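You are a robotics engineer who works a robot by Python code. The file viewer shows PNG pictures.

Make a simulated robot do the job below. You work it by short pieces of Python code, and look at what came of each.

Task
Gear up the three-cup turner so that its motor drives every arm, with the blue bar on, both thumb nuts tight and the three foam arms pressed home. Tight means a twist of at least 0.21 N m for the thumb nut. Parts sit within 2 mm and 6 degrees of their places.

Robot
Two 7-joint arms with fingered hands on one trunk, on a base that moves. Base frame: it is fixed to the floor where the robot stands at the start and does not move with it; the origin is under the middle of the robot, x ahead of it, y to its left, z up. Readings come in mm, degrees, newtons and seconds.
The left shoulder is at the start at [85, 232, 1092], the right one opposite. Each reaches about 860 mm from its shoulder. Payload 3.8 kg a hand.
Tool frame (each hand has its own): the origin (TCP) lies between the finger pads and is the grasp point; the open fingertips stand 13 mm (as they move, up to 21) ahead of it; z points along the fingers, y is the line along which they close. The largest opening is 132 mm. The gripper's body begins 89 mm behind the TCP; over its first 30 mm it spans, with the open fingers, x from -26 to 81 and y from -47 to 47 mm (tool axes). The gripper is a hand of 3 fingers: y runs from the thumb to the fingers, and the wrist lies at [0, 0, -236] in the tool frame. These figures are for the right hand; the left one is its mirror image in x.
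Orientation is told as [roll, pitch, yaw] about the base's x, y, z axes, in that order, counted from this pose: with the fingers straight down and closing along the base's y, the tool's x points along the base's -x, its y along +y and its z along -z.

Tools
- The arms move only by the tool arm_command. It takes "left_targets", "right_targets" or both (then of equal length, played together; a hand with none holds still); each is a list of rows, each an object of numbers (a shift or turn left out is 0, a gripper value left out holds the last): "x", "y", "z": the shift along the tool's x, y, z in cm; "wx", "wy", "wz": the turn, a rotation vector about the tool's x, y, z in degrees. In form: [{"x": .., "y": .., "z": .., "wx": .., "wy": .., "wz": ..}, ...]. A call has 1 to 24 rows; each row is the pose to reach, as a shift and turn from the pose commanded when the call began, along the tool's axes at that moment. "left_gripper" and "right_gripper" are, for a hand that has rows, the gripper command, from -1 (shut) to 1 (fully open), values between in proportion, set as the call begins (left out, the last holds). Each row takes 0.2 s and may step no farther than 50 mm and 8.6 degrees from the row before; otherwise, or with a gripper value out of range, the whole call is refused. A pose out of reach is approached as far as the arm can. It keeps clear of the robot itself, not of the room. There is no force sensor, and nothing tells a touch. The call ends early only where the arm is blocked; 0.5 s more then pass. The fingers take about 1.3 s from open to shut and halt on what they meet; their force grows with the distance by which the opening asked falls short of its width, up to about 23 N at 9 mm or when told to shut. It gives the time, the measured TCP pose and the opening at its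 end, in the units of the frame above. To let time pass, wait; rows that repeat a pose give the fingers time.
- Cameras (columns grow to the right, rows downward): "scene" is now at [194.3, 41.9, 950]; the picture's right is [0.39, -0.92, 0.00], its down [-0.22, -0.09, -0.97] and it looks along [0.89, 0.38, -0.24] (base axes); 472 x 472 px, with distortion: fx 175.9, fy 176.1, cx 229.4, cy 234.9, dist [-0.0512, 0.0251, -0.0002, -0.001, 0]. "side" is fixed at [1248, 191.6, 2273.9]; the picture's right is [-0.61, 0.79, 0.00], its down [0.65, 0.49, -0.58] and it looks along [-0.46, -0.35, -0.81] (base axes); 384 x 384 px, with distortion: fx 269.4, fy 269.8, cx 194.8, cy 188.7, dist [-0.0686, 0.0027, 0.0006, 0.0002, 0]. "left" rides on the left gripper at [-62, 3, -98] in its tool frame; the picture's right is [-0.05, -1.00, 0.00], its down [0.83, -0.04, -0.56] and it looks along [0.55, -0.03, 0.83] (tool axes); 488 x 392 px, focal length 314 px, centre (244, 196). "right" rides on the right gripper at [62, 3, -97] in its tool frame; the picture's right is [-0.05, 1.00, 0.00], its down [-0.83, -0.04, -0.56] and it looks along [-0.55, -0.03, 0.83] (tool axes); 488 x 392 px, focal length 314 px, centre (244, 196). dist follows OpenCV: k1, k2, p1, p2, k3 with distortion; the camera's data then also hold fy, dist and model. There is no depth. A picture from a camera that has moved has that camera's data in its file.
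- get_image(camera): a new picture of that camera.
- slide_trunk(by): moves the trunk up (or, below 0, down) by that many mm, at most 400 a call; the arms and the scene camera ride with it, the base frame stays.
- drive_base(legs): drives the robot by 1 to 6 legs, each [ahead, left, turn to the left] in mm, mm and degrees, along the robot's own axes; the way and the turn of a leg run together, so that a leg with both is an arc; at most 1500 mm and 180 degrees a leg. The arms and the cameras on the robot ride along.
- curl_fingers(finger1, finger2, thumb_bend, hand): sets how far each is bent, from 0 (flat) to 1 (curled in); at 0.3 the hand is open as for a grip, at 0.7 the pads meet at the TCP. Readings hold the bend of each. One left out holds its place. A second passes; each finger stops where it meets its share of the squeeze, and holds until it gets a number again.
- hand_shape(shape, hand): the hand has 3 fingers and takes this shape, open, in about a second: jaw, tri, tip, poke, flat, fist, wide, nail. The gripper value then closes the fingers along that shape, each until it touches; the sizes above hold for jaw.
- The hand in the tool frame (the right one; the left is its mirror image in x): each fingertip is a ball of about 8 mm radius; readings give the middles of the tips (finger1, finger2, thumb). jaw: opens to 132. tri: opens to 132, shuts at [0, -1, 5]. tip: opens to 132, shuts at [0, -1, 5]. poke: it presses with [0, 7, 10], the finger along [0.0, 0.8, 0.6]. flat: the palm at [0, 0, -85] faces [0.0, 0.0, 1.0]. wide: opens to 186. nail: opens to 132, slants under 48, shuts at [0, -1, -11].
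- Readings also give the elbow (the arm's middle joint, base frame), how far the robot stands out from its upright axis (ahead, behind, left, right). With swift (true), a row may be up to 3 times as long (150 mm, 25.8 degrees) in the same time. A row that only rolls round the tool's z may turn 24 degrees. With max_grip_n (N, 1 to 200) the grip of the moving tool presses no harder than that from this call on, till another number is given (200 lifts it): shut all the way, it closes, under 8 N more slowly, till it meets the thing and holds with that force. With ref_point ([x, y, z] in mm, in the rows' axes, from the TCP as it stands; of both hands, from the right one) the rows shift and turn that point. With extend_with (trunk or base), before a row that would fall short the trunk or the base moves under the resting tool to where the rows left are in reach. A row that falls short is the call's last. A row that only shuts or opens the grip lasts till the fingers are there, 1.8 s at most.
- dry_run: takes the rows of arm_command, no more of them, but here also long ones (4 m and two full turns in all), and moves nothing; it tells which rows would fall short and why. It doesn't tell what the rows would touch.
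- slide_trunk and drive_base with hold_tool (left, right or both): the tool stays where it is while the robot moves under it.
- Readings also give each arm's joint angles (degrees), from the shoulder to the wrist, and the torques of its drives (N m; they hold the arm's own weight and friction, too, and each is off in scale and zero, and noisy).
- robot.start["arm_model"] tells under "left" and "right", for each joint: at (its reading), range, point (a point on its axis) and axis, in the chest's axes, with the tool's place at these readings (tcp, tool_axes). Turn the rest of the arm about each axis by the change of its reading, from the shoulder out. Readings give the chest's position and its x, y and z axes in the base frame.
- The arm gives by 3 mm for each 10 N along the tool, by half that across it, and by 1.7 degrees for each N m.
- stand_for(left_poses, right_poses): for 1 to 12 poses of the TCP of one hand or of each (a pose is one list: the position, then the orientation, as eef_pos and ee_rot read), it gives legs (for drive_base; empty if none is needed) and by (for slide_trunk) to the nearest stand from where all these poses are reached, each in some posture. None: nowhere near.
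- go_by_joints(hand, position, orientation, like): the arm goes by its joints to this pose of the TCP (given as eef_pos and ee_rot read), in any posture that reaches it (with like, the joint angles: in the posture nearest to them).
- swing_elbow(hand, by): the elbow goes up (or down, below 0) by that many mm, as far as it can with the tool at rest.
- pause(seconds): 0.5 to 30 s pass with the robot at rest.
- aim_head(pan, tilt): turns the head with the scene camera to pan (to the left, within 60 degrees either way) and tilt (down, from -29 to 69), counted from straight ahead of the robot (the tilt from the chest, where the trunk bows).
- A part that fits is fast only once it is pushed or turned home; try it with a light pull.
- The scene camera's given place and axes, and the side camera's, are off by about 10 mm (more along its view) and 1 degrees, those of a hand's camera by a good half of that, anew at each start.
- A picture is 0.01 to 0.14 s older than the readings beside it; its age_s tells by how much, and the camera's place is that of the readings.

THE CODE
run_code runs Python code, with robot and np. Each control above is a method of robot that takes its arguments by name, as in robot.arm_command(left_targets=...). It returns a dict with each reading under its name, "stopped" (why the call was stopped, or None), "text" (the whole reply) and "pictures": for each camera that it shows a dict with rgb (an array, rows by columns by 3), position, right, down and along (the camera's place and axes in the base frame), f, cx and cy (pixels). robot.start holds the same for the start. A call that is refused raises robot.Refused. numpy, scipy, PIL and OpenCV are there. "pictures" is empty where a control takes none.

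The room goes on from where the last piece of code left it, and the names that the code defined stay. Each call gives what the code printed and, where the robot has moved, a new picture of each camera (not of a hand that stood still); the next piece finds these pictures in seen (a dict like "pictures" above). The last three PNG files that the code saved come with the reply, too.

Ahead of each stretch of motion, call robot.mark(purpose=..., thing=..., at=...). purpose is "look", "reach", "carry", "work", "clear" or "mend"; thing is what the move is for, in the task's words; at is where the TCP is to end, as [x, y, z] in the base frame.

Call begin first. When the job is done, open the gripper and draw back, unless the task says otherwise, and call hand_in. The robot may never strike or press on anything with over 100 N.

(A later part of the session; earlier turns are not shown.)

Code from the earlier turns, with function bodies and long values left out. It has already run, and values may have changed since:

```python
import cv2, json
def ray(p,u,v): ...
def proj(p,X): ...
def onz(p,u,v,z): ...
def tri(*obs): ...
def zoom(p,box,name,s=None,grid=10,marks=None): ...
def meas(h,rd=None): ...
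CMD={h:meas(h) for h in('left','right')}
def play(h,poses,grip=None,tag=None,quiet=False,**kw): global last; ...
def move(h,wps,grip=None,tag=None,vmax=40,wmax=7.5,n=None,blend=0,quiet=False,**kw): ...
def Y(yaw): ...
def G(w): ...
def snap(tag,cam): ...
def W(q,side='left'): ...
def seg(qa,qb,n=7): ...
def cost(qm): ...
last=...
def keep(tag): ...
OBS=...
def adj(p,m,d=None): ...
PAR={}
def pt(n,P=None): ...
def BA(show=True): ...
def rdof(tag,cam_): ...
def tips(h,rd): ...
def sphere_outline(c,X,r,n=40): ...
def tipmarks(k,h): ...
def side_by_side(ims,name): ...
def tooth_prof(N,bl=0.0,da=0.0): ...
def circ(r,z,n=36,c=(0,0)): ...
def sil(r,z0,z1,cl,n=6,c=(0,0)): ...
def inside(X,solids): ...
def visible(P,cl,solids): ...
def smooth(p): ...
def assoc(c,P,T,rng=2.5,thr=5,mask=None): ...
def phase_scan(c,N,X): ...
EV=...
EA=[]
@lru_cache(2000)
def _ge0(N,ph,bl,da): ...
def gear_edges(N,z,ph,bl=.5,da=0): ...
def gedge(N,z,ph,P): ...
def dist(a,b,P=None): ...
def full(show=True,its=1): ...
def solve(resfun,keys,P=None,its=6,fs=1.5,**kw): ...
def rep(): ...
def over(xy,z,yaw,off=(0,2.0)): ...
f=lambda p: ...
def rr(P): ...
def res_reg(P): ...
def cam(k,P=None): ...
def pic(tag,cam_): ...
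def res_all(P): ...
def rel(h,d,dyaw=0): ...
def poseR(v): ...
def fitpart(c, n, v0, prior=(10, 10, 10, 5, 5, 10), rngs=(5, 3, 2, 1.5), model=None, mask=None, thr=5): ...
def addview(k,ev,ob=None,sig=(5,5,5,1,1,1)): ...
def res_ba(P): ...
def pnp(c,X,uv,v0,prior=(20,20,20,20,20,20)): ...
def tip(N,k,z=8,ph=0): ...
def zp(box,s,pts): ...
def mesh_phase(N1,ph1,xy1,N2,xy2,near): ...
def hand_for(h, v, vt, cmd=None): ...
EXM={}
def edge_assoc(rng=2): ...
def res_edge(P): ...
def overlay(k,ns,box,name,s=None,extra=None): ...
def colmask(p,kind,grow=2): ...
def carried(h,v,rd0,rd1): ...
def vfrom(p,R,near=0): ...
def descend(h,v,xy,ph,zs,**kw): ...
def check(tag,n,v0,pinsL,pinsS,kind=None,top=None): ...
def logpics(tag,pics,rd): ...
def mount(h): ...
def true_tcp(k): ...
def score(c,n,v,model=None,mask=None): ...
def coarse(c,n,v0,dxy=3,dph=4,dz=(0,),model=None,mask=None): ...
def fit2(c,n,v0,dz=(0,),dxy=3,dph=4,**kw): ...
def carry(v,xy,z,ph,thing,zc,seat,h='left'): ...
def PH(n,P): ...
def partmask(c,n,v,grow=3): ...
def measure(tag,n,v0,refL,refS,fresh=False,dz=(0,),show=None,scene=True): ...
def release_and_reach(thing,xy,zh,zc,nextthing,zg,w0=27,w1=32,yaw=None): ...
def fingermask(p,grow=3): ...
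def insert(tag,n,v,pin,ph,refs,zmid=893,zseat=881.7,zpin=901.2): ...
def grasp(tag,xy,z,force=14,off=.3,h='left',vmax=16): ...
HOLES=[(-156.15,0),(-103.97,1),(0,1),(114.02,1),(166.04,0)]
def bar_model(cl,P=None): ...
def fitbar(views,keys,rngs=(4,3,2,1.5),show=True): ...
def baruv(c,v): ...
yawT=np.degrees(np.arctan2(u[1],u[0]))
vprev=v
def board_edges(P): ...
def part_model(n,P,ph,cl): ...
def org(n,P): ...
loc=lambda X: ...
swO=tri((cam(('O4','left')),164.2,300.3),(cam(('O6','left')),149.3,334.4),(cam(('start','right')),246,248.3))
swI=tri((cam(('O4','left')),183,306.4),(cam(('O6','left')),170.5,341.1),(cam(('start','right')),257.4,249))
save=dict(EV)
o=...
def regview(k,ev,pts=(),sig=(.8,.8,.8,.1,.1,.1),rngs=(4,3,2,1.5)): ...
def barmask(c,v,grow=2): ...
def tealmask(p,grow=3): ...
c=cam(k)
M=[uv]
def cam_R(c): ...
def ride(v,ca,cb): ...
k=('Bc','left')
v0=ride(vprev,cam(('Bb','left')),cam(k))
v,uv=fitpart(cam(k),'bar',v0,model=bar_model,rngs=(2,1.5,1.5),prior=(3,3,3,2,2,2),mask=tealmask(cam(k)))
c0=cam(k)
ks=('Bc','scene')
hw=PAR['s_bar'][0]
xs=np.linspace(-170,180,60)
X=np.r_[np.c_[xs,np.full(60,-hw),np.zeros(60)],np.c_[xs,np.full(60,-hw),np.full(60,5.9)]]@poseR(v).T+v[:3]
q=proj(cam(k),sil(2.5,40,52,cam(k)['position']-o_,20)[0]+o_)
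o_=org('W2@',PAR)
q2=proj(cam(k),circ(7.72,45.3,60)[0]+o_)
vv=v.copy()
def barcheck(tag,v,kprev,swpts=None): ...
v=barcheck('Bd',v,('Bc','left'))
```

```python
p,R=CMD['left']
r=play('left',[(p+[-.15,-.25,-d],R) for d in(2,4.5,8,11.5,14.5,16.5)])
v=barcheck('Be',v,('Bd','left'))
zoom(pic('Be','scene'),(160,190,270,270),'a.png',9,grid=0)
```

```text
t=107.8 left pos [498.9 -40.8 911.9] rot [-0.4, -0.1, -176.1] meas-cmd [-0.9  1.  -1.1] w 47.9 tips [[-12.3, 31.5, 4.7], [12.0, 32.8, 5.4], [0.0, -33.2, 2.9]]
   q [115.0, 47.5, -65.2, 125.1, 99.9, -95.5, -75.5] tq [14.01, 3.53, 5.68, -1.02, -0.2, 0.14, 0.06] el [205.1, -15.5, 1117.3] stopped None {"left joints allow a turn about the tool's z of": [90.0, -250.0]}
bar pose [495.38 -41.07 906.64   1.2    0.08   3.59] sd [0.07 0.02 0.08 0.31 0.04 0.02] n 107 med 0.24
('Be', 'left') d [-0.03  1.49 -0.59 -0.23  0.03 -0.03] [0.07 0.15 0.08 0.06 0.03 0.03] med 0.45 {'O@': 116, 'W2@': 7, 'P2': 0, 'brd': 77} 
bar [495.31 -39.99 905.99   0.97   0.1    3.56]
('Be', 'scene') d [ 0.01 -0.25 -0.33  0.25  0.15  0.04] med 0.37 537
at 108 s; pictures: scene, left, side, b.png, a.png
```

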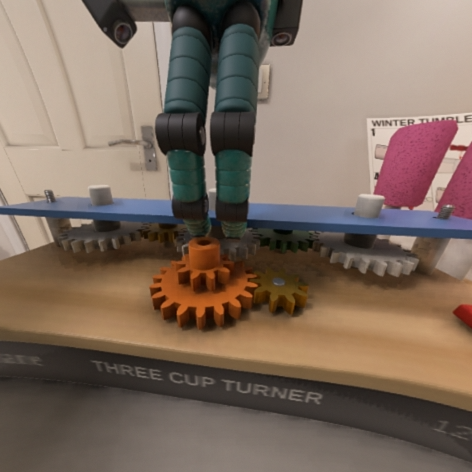

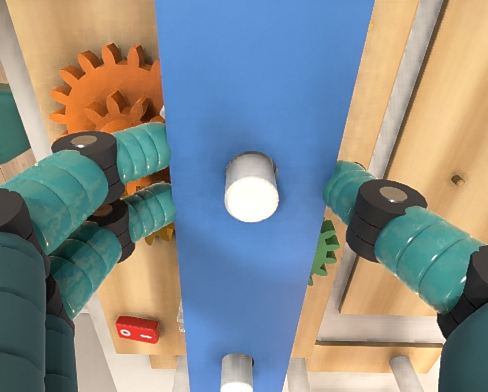

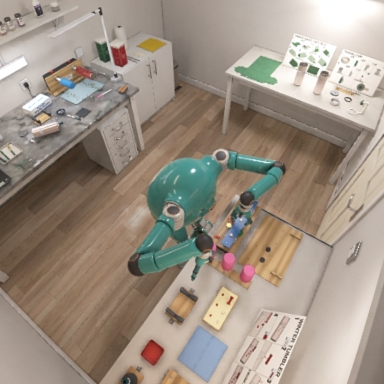

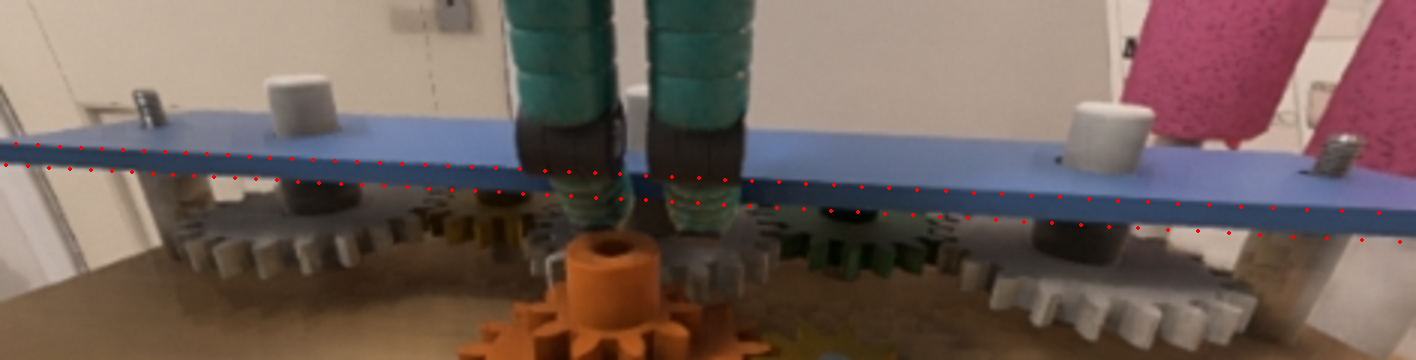

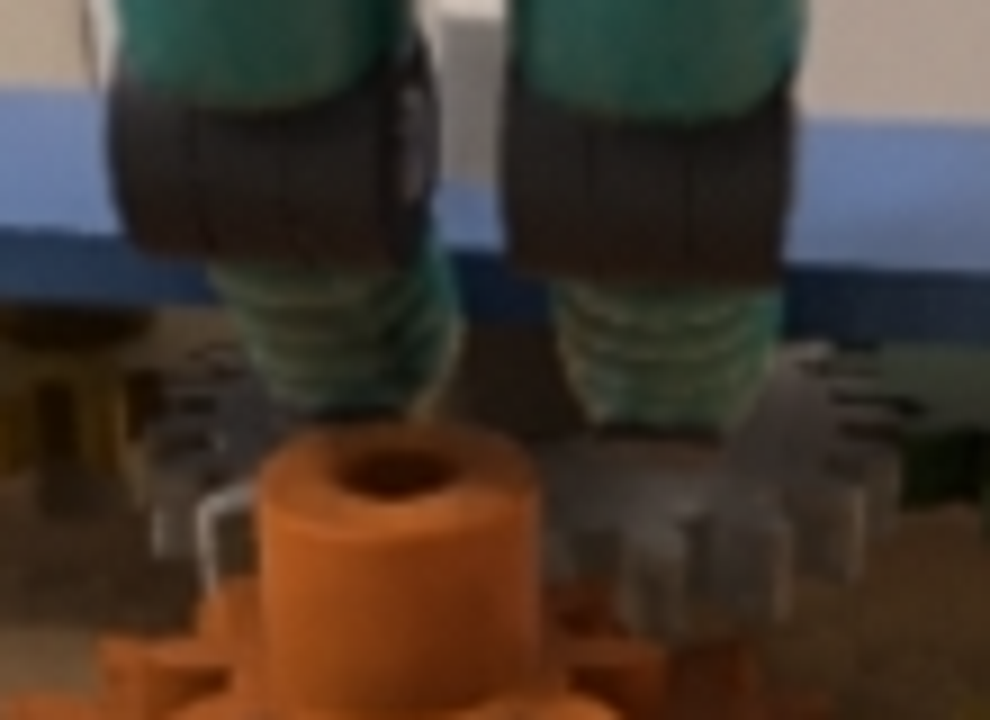

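```python
p,R=CMD['left']
r=play('left',[(p+[-.2,-.3,-1.8],R)],quiet=True)
r=release_and_reach('blue bar',PAR['xy_N1'],880,962,'first thumb nut',841,w0=56,w1=44,yaw=-177)
snap('Na','left'); snap('Na','scene')
ks=('Na','scene'); EXM[ks]=colmask(pic(*ks),'B')|fingermask(pic(*ks)); addview(ks,['O@','W1@','W3@','M'],sig=(1,1,1,.2,.2,.2))
vBar=np.r_[PAR['xy_A2'],904.7,0,0,yawT]
X=np.r_[np.c_[xs,np.full(60,-hw),np.zeros(60)],np.c_[xs,np.full(60,-hw),np.full(60,5.9)]]@poseR(vBar).T+vBar[:3]
zoom(cam(ks),(0,160,472,280),'b.png',3,grid=0,marks=proj(cam(ks),X))
zoom(pic('Na','left'),(190,80,310,300),'a.png',5)
```

```text
[[500.0, -42.0, 928.0], [500.0, -35.0, 955.0], [502.0, -7.0, 962.0], [504.0, 27.0, 962.0], [506.0, 62.0, 962.0], [508.0, 96.0, 962.0], [510.0, 130.0, 962.0], [512.0, 159.0, 957.0], [512.0, 168.0, 932.0], [512.0, 168.0, 897.0], [512.0, 168.0, 880.0]]
t=112.3 left pos [511.6 168.3 880.9] rot [0.0, -0.1, -176.7] meas-cmd [-0.7 -0.1  0.9] w 43.3 tips [[-12.6, 29.1, 5.2], [11.6, 28.8, 5.3], [-0.1, -31.3, 4.6]]
   q [114.3, 35.4, -70.0, 75.4, 90.3, -94.7, -115.2] tq [17.59, 4.7, 5.59, -0.98, -0.13, 0.17, 0.1] el [266.8, 1.7, 1089.3] stopped None {"left joints allow a turn about the tool's z of": [50.0, -280.0]}
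('Na', 'scene') d [-0.23 -0.38 -0.38  0.2   0.24 -0.13] med 0.56 565
at 112 s; pictures: scene, left, side, b.png, a.png
```

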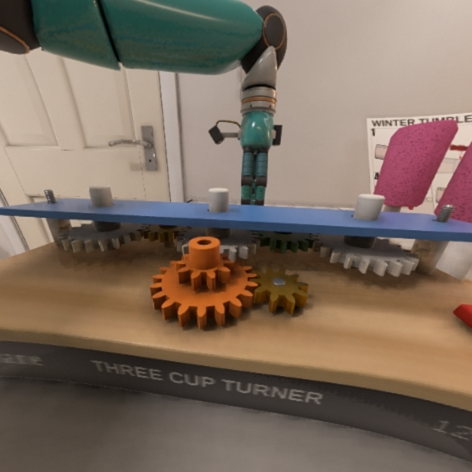

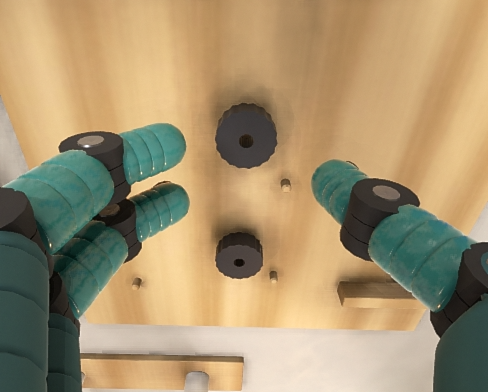

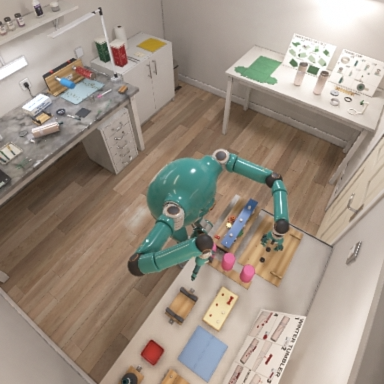

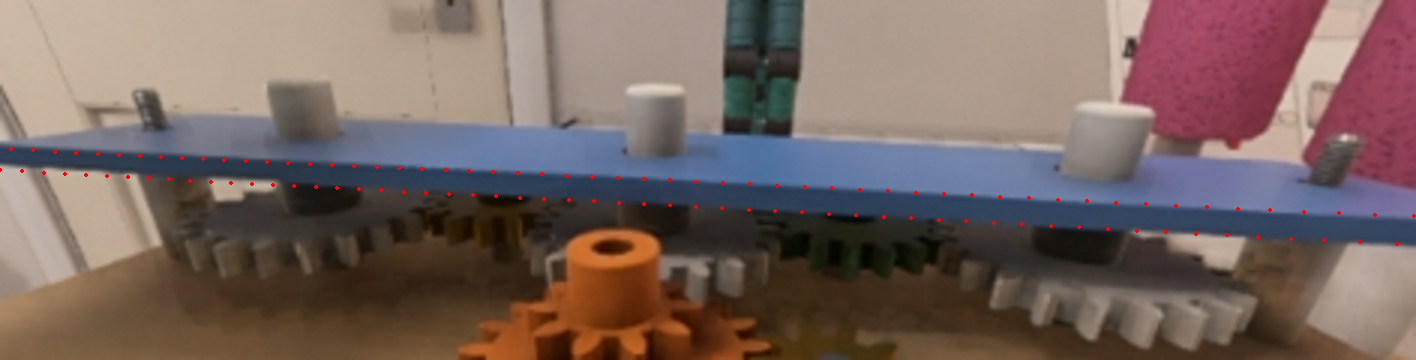

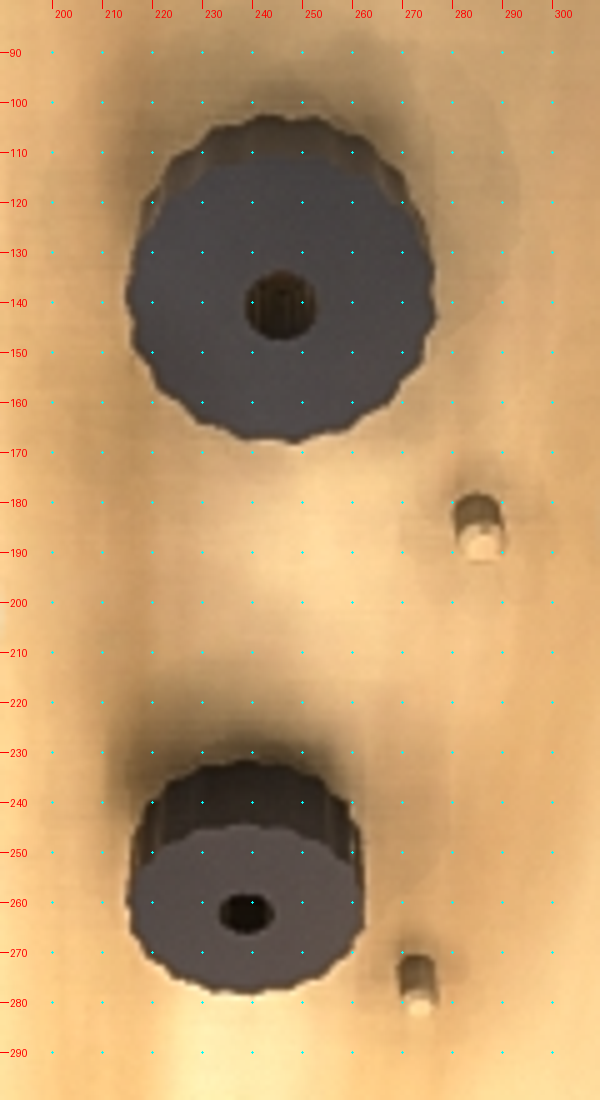

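```python
PAR['s_nut']=np.array([14.,14.8,3.,3.2]) # radius, top, lower rim height, hole radius
def nut_model(cl,P=None):
    R_,zt,zb,rh=(P or PAR)['s_nut']; E=[circ(R_,zt,72),circ(rh,zt,24),circ(R_,zb,72),sil(R_,zb,zt,cl,4)]
    return np.concatenate([e[0] for e in E]),np.concatenate([e[1] for e in E]),[('c',R_-.1,zb+.1,zt-.1)]
_pm4=part_model
def part_model(n,P,ph,cl): return nut_model(cl,P) if n in('N1','N2') else _pm4(n,P,ph,cl)
_fm2=fingermask; fingermask=tealmask
PAR['d_Na_left']=np.zeros(6); OBS[('Na','left')]={}
save=dict(EV); EV.clear()
EV.update({('Na','left'):['N1','N2'],('O1','left'):['N1'],('O2','left'):['N1'],('W2a','left'):['N2'],('Ga','left'):['N2'],('Gb','left'):['N2'],('L1','left'):['N1','N2'],('drv','right'):['N1','N2'],('start','scene'):['N1','N2'],('drv','scene'):['N1','N2']})
for rng in(4,3,2,1.5):
    edge_assoc(rng); o,s_=solve(lambda P:np.r_[res_edge(P),P['d_Na_left']/np.array([1,1,1,.15,.15,.15])],['s_nut','xy_N1','xy_N2','d_Na_left'],its=3)
print({k:PAR[k].round(2) for k in s_},np.median(abs(o.fun))); EV.clear(); EV.update(save)
a=overlay(('Na','left'),['N1','N2'],(205,95,285,285),'a.png',4); b=overlay(('start','scene'),['N1','N2'],(220,230,255,262),'a.png',20)
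side_by_side([a,b],'a.png')
# finger joint caps seen in the hand camera, for clearance
k=('Na','left'); c=adj(pic(*k),PAR['m_left']); pT,RT=meas('left',rdof(*k))
def tool_on_x(c,pT,RT,u_,v_,x):
    o,d=ray(c,u_,v_); o=RT.T@(o-pT); d=RT.T@d; return (o+d*(x-o[0])/d[0]).round(1)
for x in(-20,-22,-24): print('finger cap',tool_on_x(c,pT,RT,91,142,x),tool_on_x(c,pT,RT,123,146,x),tool_on_x(c,pT,RT,92,131,x))
for x in(-8,-10,-12): print('thumb cap',tool_on_x(c,pT,RT,385,193,x),tool_on_x(c,pT,RT,352,187,x),tool_on_x(c,pT,RT,385,178,x))
zoom(pic('W1e','scene'),(20,100,150,260),'b.png',6)
```

```text
{'s_nut': array([13.67, 14.91,  4.15,  3.17]), 'xy_N1': array([512.16, 168.04]), 'xy_N2': array([587.35, 172.09]), 'd_Na_left': array([-0.5 , -0.39,  0.75, -0.01, -0.17, -0.08])} 0.39949959348291775
finger cap [-20.   41.9 -11.7] [-20.   33.1 -13.3] [-20.   44.5  -4.5]
finger cap [-22.   39.8 -16. ] [-22.   31.5 -17.5] [-22.   42.3  -9.1]
finger cap [-24.   37.6 -20.3] [-24.   29.8 -21.7] [-24.   40.  -13.8]
thumb cap [ -8.  -39.9 -12. ] [ -8.  -30.9  -9.4] [ -8.  -43.2  -3.2]
thumb cap [-10.  -38.  -15.2] [-10.  -29.5 -12.7] [-10.  -41.3  -6.7]
thumb cap [-12.  -36.2 -18.4] [-12. -28. -16.] [-12.  -39.3 -10.3]
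at 112 s; pictures: a.png, b.png
```

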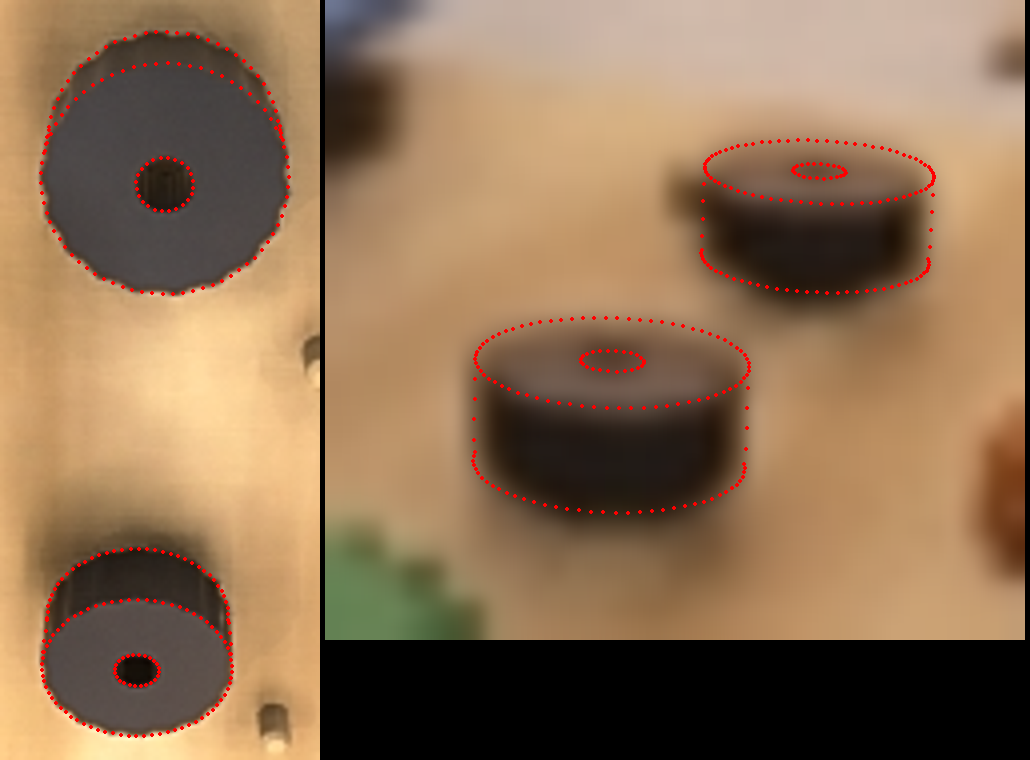

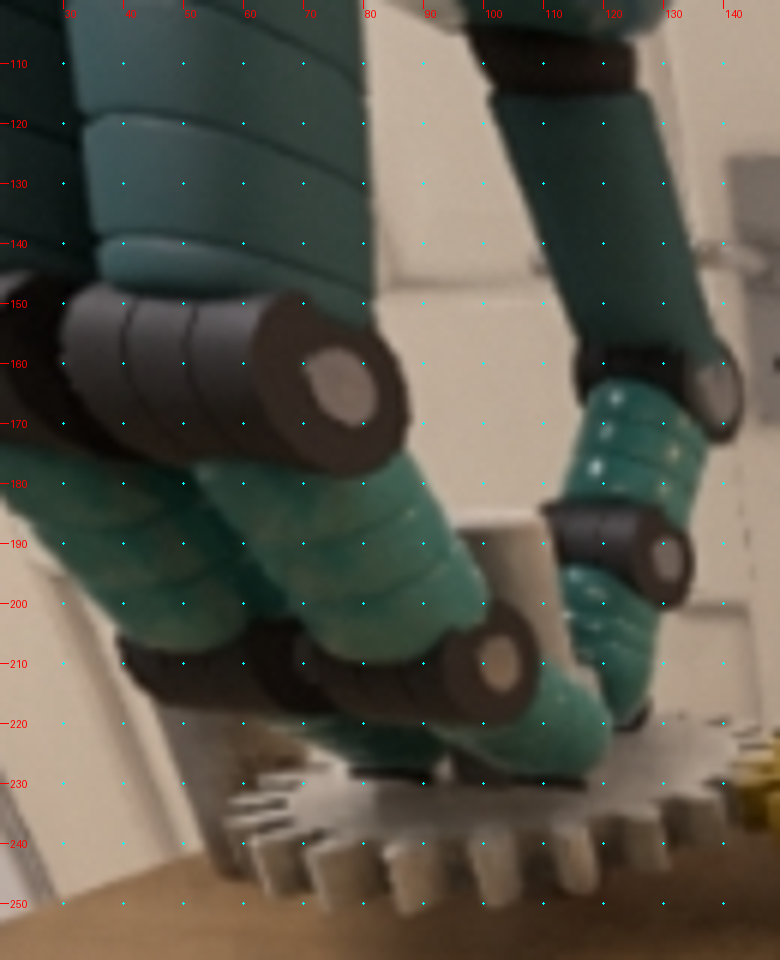

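```python
fingermask=_fm2
snapk=('W1e','left'); cL=adj(pic(*snapk),PAR['m_left']); cS=adj(pic('W1e','scene'),PAR['m_scene']); pT,RT=meas('left',rdof(*snapk))
for x in(19,20,21,22,23): print(x,'distal',tool_on_x(cL,pT,RT,146,139,-x),tool_on_x(cS,pT,RT,103,210,x),'middle',tool_on_x(cL,pT,RT,35,202,-x),tool_on_x(cS,pT,RT,76.5,163.7,x))
for x in(8,10): print(x,'thumb distal',tool_on_x(cL,pT,RT,341,191,-x),tool_on_x(cS,pT,RT,130.7,192.7,x),'middle',tool_on_x(cL,pT,RT,470,253,-x),tool_on_x(cS,pT,RT,139,165,x))
# foam arms
PAR['s_F']=np.array([30.,9.,62.,178.]); PAR['z_rack']=np.array([826.])
for n,xy in dict(F1=(757,-72),F2=(751,38),F3=(744,148)).items(): PAR['xy_'+n]=np.array(xy,float)
def foam_model(cl,P=None):
    Rf,rt,z0,z1=(P or PAR)['s_F']
    E=[sil(Rf,z0+5,z1-8,cl,24),sil(rt,2,z0-2,cl,14),circ(rt,0,20)]
    for z,sg in((z0,1),(z1,-1)):
        a,b=circ(Rf-1.5,z+sg*.8,48); tow=(a[:,:2]@cl[:2])/np.hypot(*cl[:2])/Rf
        above=cl[2]>z; kk=(tow>.2) if (above==(sg==1)) else (tow<-.2); E.append((a[kk],b[kk]))
    return np.concatenate([e[0] for e in E]),np.concatenate([e[1] for e in E]),[('c',rt-.2,-1,z0+3),('c',Rf-2,z0+2,z1-2)]
_pm5=part_model; _org5=org
def part_model(n,P,ph,cl): return foam_model(cl,P) if n[0]=='F' else _pm5(n,P,ph,cl)
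def org(n,P): return np.r_[P['xy_'+n],P['z_rack']] if n[0]=='F' else _org5(n,P)
PAR['d_park_right']=np.zeros(6); OBS[('park','right')]={}
a=overlay(('start','scene'),['F1','F2','F3'],(250,160,390,250),'a.png',5); b=overlay(('park','right'),['F1','F2','F3'],(320,0,488,340),'a.png',2); c_=overlay(('drv','right'),['F1','F2','F3'],(0,20,180,300),'a.png',2)
side_by_side([a,b,c_],'a.png')
```

```text
19 distal [-19.   32.8  -4.5] [19.  28.8 -9.7] middle [-19.   46.8 -37.8] [ 19.   41.8 -41.1]
20 distal [-20.   32.1  -6.8] [ 20.  30. -10.] middle [-20.   45.8 -39.2] [ 20.   42.9 -41.2]
21 distal [-21.   31.4  -9. ] [ 21.   31.2 -10.4] middle [-21.   44.7 -40.5] [ 21.   44.  -41.2]
22 distal [-22.   30.7 -11.2] [ 22.   32.4 -10.7] middle [-22.   43.7 -41.9] [ 22.   45.  -41.2]
23 distal [-23.   30.  -13.4] [ 23.   33.6 -11. ] middle [-23.   42.6 -43.2] [ 23.   46.1 -41.2]
8 thumb distal [ -8.  -25.8 -11.3] [  8.  -25.1 -14.8] middle [ -8.  -50.1 -36.5] [  8.  -46.8 -41.5]
10 thumb distal [-10.  -24.6 -14.5] [ 10.  -22.  -15.3] middle [-10.  -47.9 -38.6] [ 10.  -43.3 -41.5]
at 112 s; pictures: a.png
```

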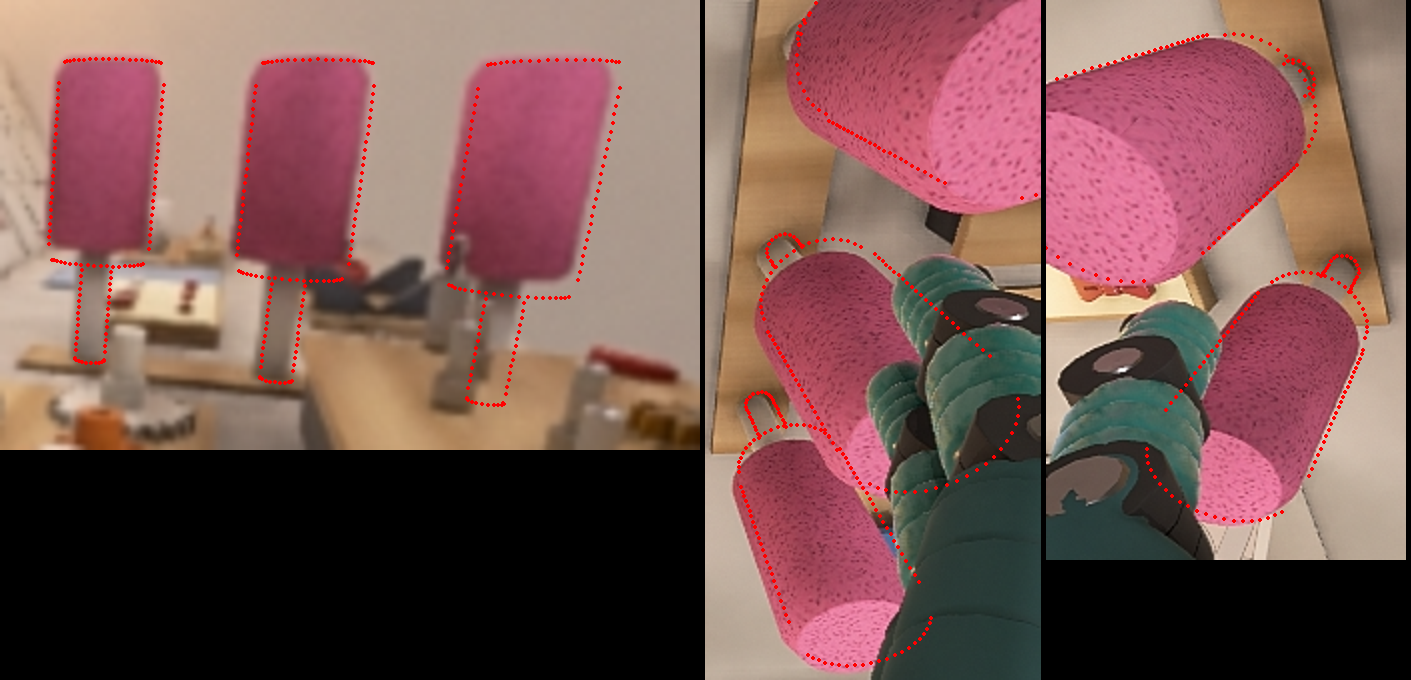

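```python
PAR['s_F']=np.array([30.,10.,72.,180.])
for n,xy in dict(F1=(759,-68),F2=(752,41),F3=(745,150)).items(): PAR['xy_'+n]=np.array(xy,float)
def foam_model(cl,P=None):
    Rf,rt,z0,z1=(P or PAR)['s_F']
    E=[sil(Rf,z0+5,z1-8,cl,24),sil(rt,2,z0-2,cl,14),circ(rt,0,20)]
    for z,sg in((z0,1),(z1,-1)):
        a,b=circ(Rf-1.5,z+sg*.8,48); t=np.linspace(0,2*np.pi,48,endpoint=False); tow=(np.cos(t)*cl[0]+np.sin(t)*cl[1])/np.hypot(*cl[:2])
        above=cl[2]>(898 if sg==1 else 1006)-826; kk=(tow>.4) if (above==(sg==1)) else (tow<-.4); E.append((a[kk],b[kk]))
    return np.concatenate([e[0] for e in E]),np.concatenate([e[1] for e in E]),[('c',rt-.2,-1,z0+3),('c',Rf-2,z0+2,z1-2)]
FV={('start','scene'):['F1','F2','F3'],('park','right'):['F1','F2','F3'],('drv','right'):['F2','F3'],('start','right'):['F1','F2'],('W3c','left'):['F1','F2'],('Gc','left'):['F1','F2','F3'],('L1','scene'):['F2'],('W3e','left'):['F1','F2']}
save=dict(EV); EV.clear(); EV.update(FV)
for rng in(7,5,3,2,1.5):
    edge_assoc(rng); o,s_=solve(lambda P:np.r_[res_edge(P),P['d_park_right']/np.array([.6,.6,.6,.1,.1,.1])],['s_F','xy_F1','xy_F2','xy_F3','z_rack','d_park_right'],its=3)
print({k:PAR[k].round(2) for k in s_},np.median(abs(o.fun))); EV.clear(); EV.update(save)
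a=overlay(('start','scene'),['F1','F2','F3'],(250,160,390,250),'a.png',5); b=overlay(('park','right'),['F1','F2','F3'],(320,0,488,340),'a.png',2); c_=overlay(('W3c','left'),['F1','F2'],(100,240,380,392),'a.png',2)
side_by_side([a,b,c_],'a.png')
print([round(float(dist('P2',f)),1) for f in('F1','F2')],dist('F1','F2'),dist('F2','F3'))
```

```text
{'s_F': array([ 31.06,  10.39,  71.03, 178.24]), 'xy_F1': array([762.22, -69.09]), 'xy_F2': array([755.2 ,  40.68]), 'xy_F3': array([748.41, 150.5 ]), 'z_rack': array([825.86]), 'd_park_right': array([ 0.27, -0.44, -0.12, -0.18, -0.01, -0.12])} 0.40565778338398567
[108.7, 118.3] 109.99250830016035 110.02773344870464
at 112 s; pictures: a.png
```

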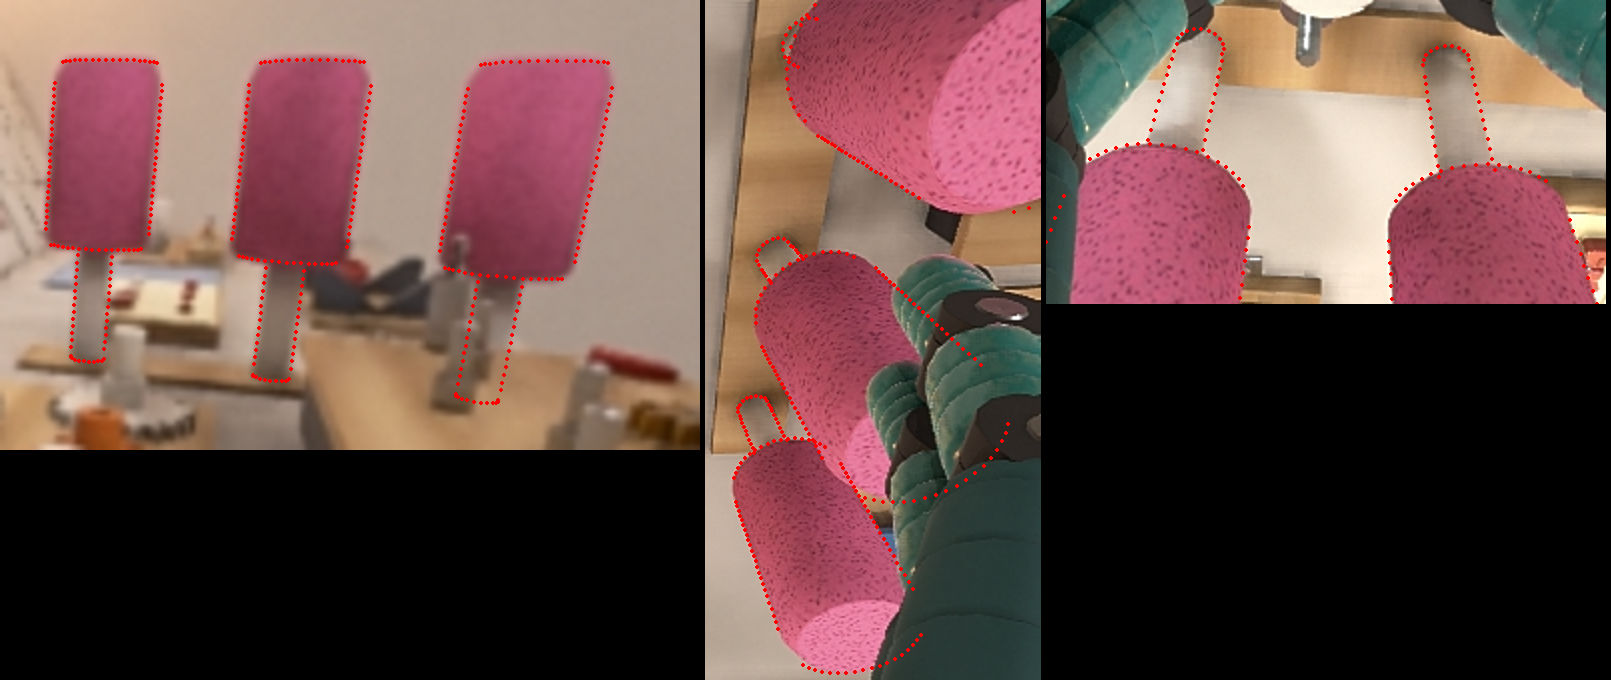

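```python
r=grasp('Na',PAR['xy_N1'],841.6,force=16,off=1.5)
snap('Nb','left'); k=('Nb','left'); PAR['d_Nb_left']=np.zeros(6)
fingermask=tealmask; addview(k,['N2'],sig=(.6,.6,.6,.1,.1,.1)); fingermask=_fm2
def fitnut(c,v0,dz=(0,),prior=(3,3,3,2,2,.01)):
    m=tealmask(c,2); v=coarse(c,'N1',np.array(v0,float),3,0,dz,nut_model,m)
    return fitpart(c,'nut',v,model=nut_model,rngs=(3,2,1.5,1.5),prior=prior,mask=m,thr=4)
v,uv=fitnut(cam(k),np.r_[PAR['xy_N1'],826,0,0,0])
zoom(cam(k),(185,120,310,240),'a.png',7,grid=0,marks=uv)
pt_,Rt=true_tcp(k); print('nut in tool',(Rt.T@(v[:3]-pt_)).round(2))
```

```text
shift [  0.2   0.5 -38.3]
t=116.7 left pos [513.4 169.2 842. ] rot [0.0, -0.1, -176.7] meas-cmd [1.  0.3 0.3] w 0.0 tips [[-11.9, 3.9, 3.6], [12.0, 3.3, 5.2], [0.0, -1.8, 3.1]]
   q [110.9, 34.6, -71.1, 75.5, 87.6, -91.8, -115.3] tq [18.27, 4.4, 5.31, -0.52, -0.1, 0.07, -0.06] el [264.2, -1.0, 1071.8] stopped None {"left joints allow a turn about the tool's z of": [50.0, -290.0]}
('Nb', 'left') d [ 0.08  0.2   0.63  0.03 -0.08  0.01] med 0.44 144
nut pose [509.21 164.62 826.26  -2.35   7.99  -0.  ] sd [0.23 0.13 0.28 0.63 0.73 0.01] n 28 med 0.57
nut in tool [-3.19  5.06 15.55]
at 117 s; pictures: scene, left, side, a.png
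```

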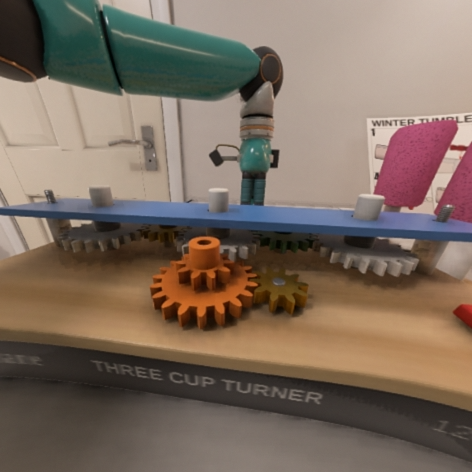

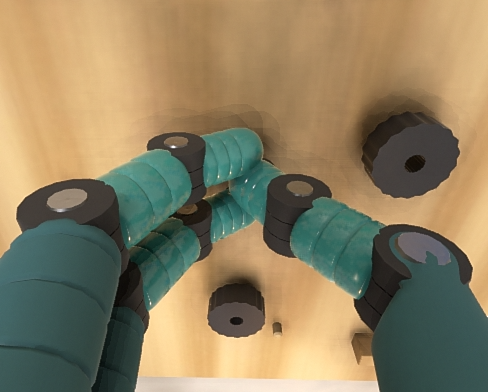

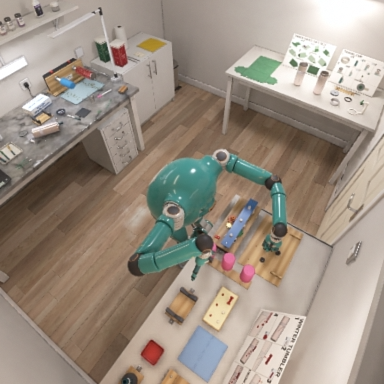

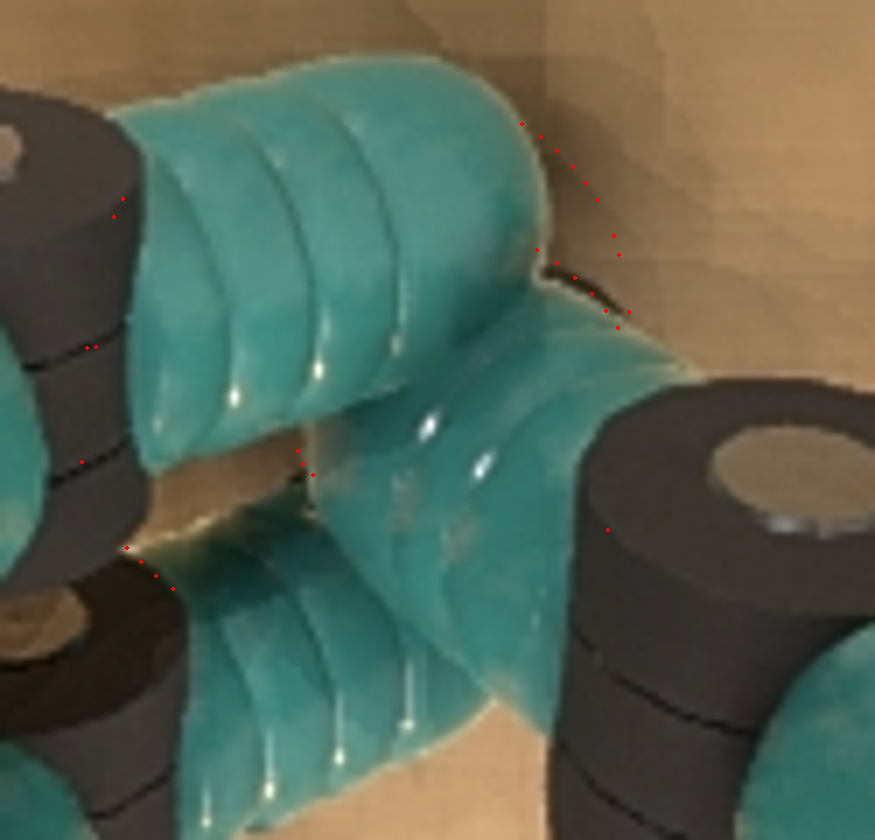

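```python
c=cam(('Nb','left')); X=onz(c,415,163,840.9); print(X)
m=tealmask(c,2); v,uv=fitpart(c,'nut',np.r_[X[:2],826,0,0,0],model=nut_model,rngs=(3,2,1.5,1.5),prior=(3,3,3,3,3,.01),mask=m,thr=4)
a=zoom(c,(350,100,470,210),'a.png',6,grid=0,marks=uv)
g=np.clip(c['rgb'].astype(float)*2,0,255).astype(np.uint8)
side_by_side([a,zoom(g,(350,100,470,210),'a.png',6,grid=0)],'a.png')
print(last['left_bend'])
```

```text
[497.7969003  222.56563905 840.9       ]
nut pose [497.84 222.24 826.03  -0.66   0.02   0.  ] sd [0.07 0.1  0.12 0.21 0.21 0.01] n 135 med 0.41
[0.72, 0.72, 0.7]
at 117 s; pictures: a.png
```

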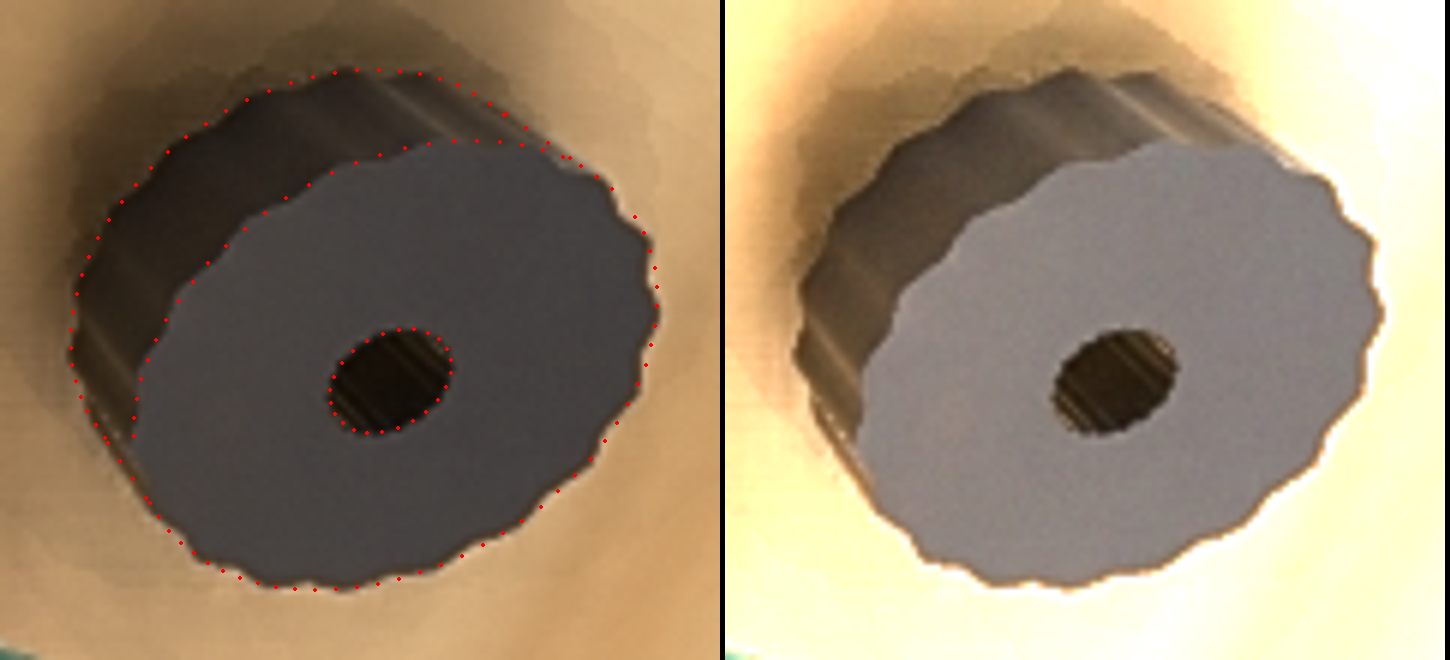

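```python
PAR['xy_N1']=v[:2].copy()
def tipmarks2(tag,camn):
    pt_,Rt=true_tcp((tag,'left')); T_=np.array(rdof(tag,'left')['left_fingertips'])@Rt.T+pt_
    return np.concatenate([sphere_outline(cam((tag,camn)),X,8,50) for X in T_])
def bright(c,g=1.6): return np.clip(c['rgb'].astype(float)*g,0,255).astype(np.uint8)
a=zoom(bright(pic('Bc','scene')),(165,130,265,205),'a.png',7,grid=0,marks=tipmarks2('Bc','scene'))
b=zoom(bright(pic('W1c','scene')),(50,140,150,215),'a.png',7,grid=0,marks=tipmarks2('W1c','scene'))
side_by_side([a,b],'a.png')
a=zoom(bright(pic('W3c','scene')),(325,145,425,220),'b.png',7,grid=0,marks=tipmarks2('W3c','scene'))
b=zoom(pic('Ya','left'),(130,110,360,250),'b.png',3,grid=0,marks=tipmarks2('Ya','left'))
side_by_side([a,b],'b.png')
```

```text
at 117 s; pictures: a.png, b.png
```

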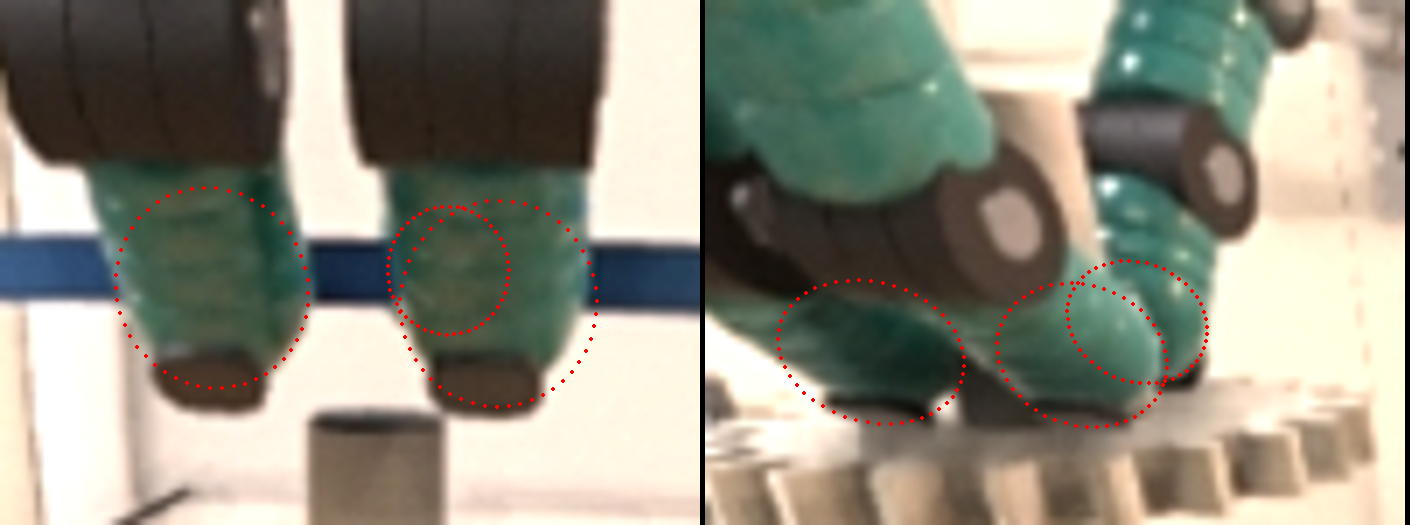

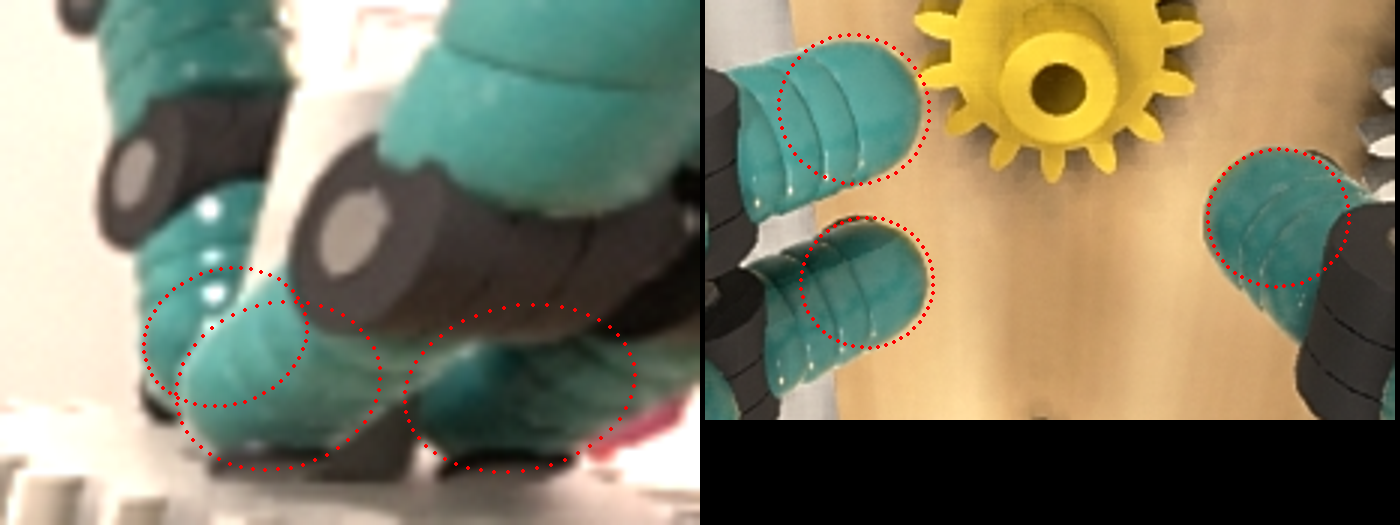

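```python
pt_,Rt=true_tcp(('Nb','left')); d=np.r_[PAR['xy_N1'],0]-Rt@[0,1.5,0]-pt_; print(pt_,d)
robot.mark(purpose='mend',thing='first thumb nut',at=[float(PAR['xy_N1'][0]),float(PAR['xy_N1'][1]+1.5),840.])
r=move('left',[rel('left',[0,0,25]),rel('left',[d[0],d[1],25])],grip=G(40),vmax=18,blend=.5)
snap('Nc','left'); k=('Nc','left'); PAR['d_Nc_left']=np.zeros(6)
fingermask=tealmask; addview(k,['N1','N2'],sig=(1,1,1,.1,.1,.1)); fingermask=_fm2
def lower_to(tag,xy,z,off,h='left',vmax=12):
    pt_,Rt=true_tcp((tag,h)); d=np.r_[xy,z]-Rt@np.array([0,off,0])-pt_; print('shift',d.round(1))
    return move(h,[rel(h,[d[0],d[1],d[2]*.4]),rel(h,d)],vmax=vmax)
r=lower_to('Nc',PAR['xy_N1'],839.6,1.5)
snap('Nd','left'); k=('Nd','left')
fingermask=tealmask; addview(k,['N1','N2'],sig=(1,1,1,.1,.1,.1)); fingermask=_fm2
print(true_tcp(k)[0],PAR['xy_N1'])
```

```text
[512.11397767 169.84727537 841.81441473] [ -14.36006098   53.89226421 -841.81436722]
t=119.5 left pos [498.8 222.7 867.6] rot [0.1, -0.1, -176.8] meas-cmd [ 0.7 -0.1  0.9] w 39.3 tips [[-12.3, 27.5, 4.6], [11.9, 27.3, 5.4], [0.5, -29.3, 3.8]]
   q [114.4, 30.1, -69.8, 57.5, 87.8, -94.0, -128.1] tq [18.55, 5.46, 4.0, -0.23, -0.21, 0.16, 0.1] el [293.4, 7.7, 1085.3] stopped None {"left joints allow a turn about the tool's z of": [40.0, -300.0]}
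('Nc', 'left') d [-1.02 -0.69 -0.7   0.01  0.01  0.2 ] med 0.48 270
shift [ -0.2   1.2 -27.5]
t=120.7 left pos [497.5 224.1 839.6] rot [0.1, -0.1, -176.7] meas-cmd [-0.4  0.   0.3] w 39.6 tips [[-12.3, 27.5, 4.6], [11.9, 27.3, 5.4], [0.5, -29.3, 3.8]]
   q [113.0, 29.7, -72.4, 57.0, 88.0, -90.8, -128.4] tq [17.91, 4.96, 4.25, -0.44, -0.05, 0.22, 0.06] el [293.9, 3.4, 1074.1] stopped None {"left joints allow a turn about the tool's z of": [40.0, -300.0]}
('Nd', 'left') d [ 0.2  -1.3  -0.61  0.04  0.06  0.05] med 0.53 282
[497.21612102 224.12758042 840.20239829] [497.83758066 222.24187461]
at 121 s; pictures: scene, left, side
```

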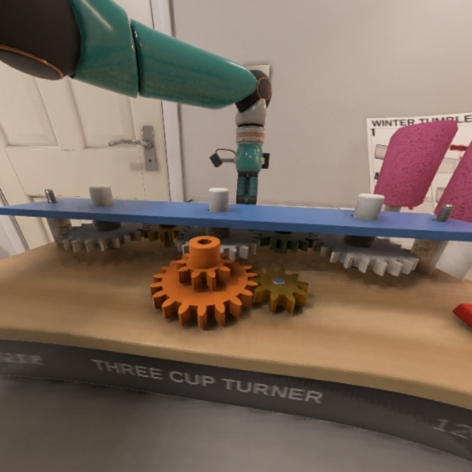

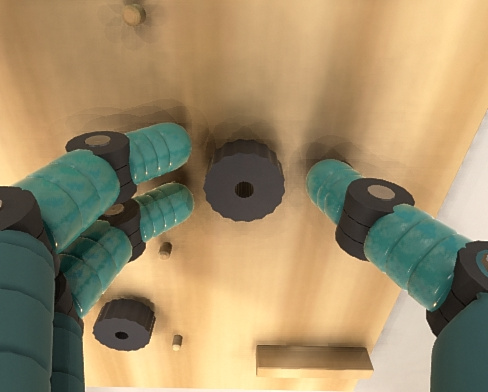

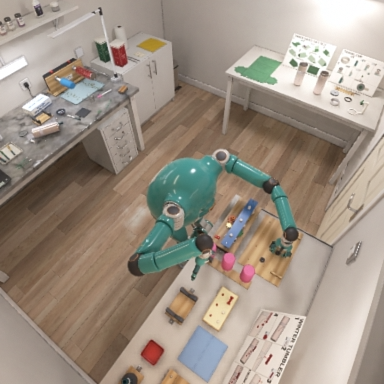

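```python
t=rel('left',[.4,-.2,-.7])
r=play('left',[t]*7,grip=-1,max_grip_n=6)
snap('Ne','left'); k=('Ne','left')
fingermask=tealmask; addview(k,['N2'],sig=(.6,.6,.6,.1,.1,.1)); fingermask=_fm2
v,uv=fitnut(cam(k),np.r_[PAR['xy_N1'],826,0,0,0])
zoom(cam(k),(185,120,310,240),'a.png',6,grid=0,marks=uv)
pt_,Rt=true_tcp(k); print('nut in tool',(Rt.T@(v[:3]-pt_)).round(2))
```

```text
t=122.5 left pos [497.7 224.5 839.3] rot [0.0, -0.1, -176.7] meas-cmd [-0.6  0.6  0.7] w 21.2 tips [[-11.8, 19.1, 4.8], [12.1, 18.8, 5.1], [-0.1, -18.0, 4.5]]
   q [113.0, 29.6, -72.4, 57.0, 88.0, -90.7, -128.4] tq [17.15, 4.47, 3.59, -0.05, -0.09, -0.01, 0.05] el [293.9, 3.4, 1074.1] stopped None {"left joints allow a turn about the tool's z of": [40.0, -300.0]}
('Ne', 'left') d [-0.11 -0.93 -0.61 -0.01  0.03 -0.05] med 0.41 113
nut pose [497.42 222.27 826.42   0.64   0.22   0.  ] sd [0.12 0.09 0.15 0.37 0.24 0.01] n 98 med 0.28
nut in tool [ 0.09  2.49 13.54]
at 123 s; pictures: scene, left, side, a.png
```

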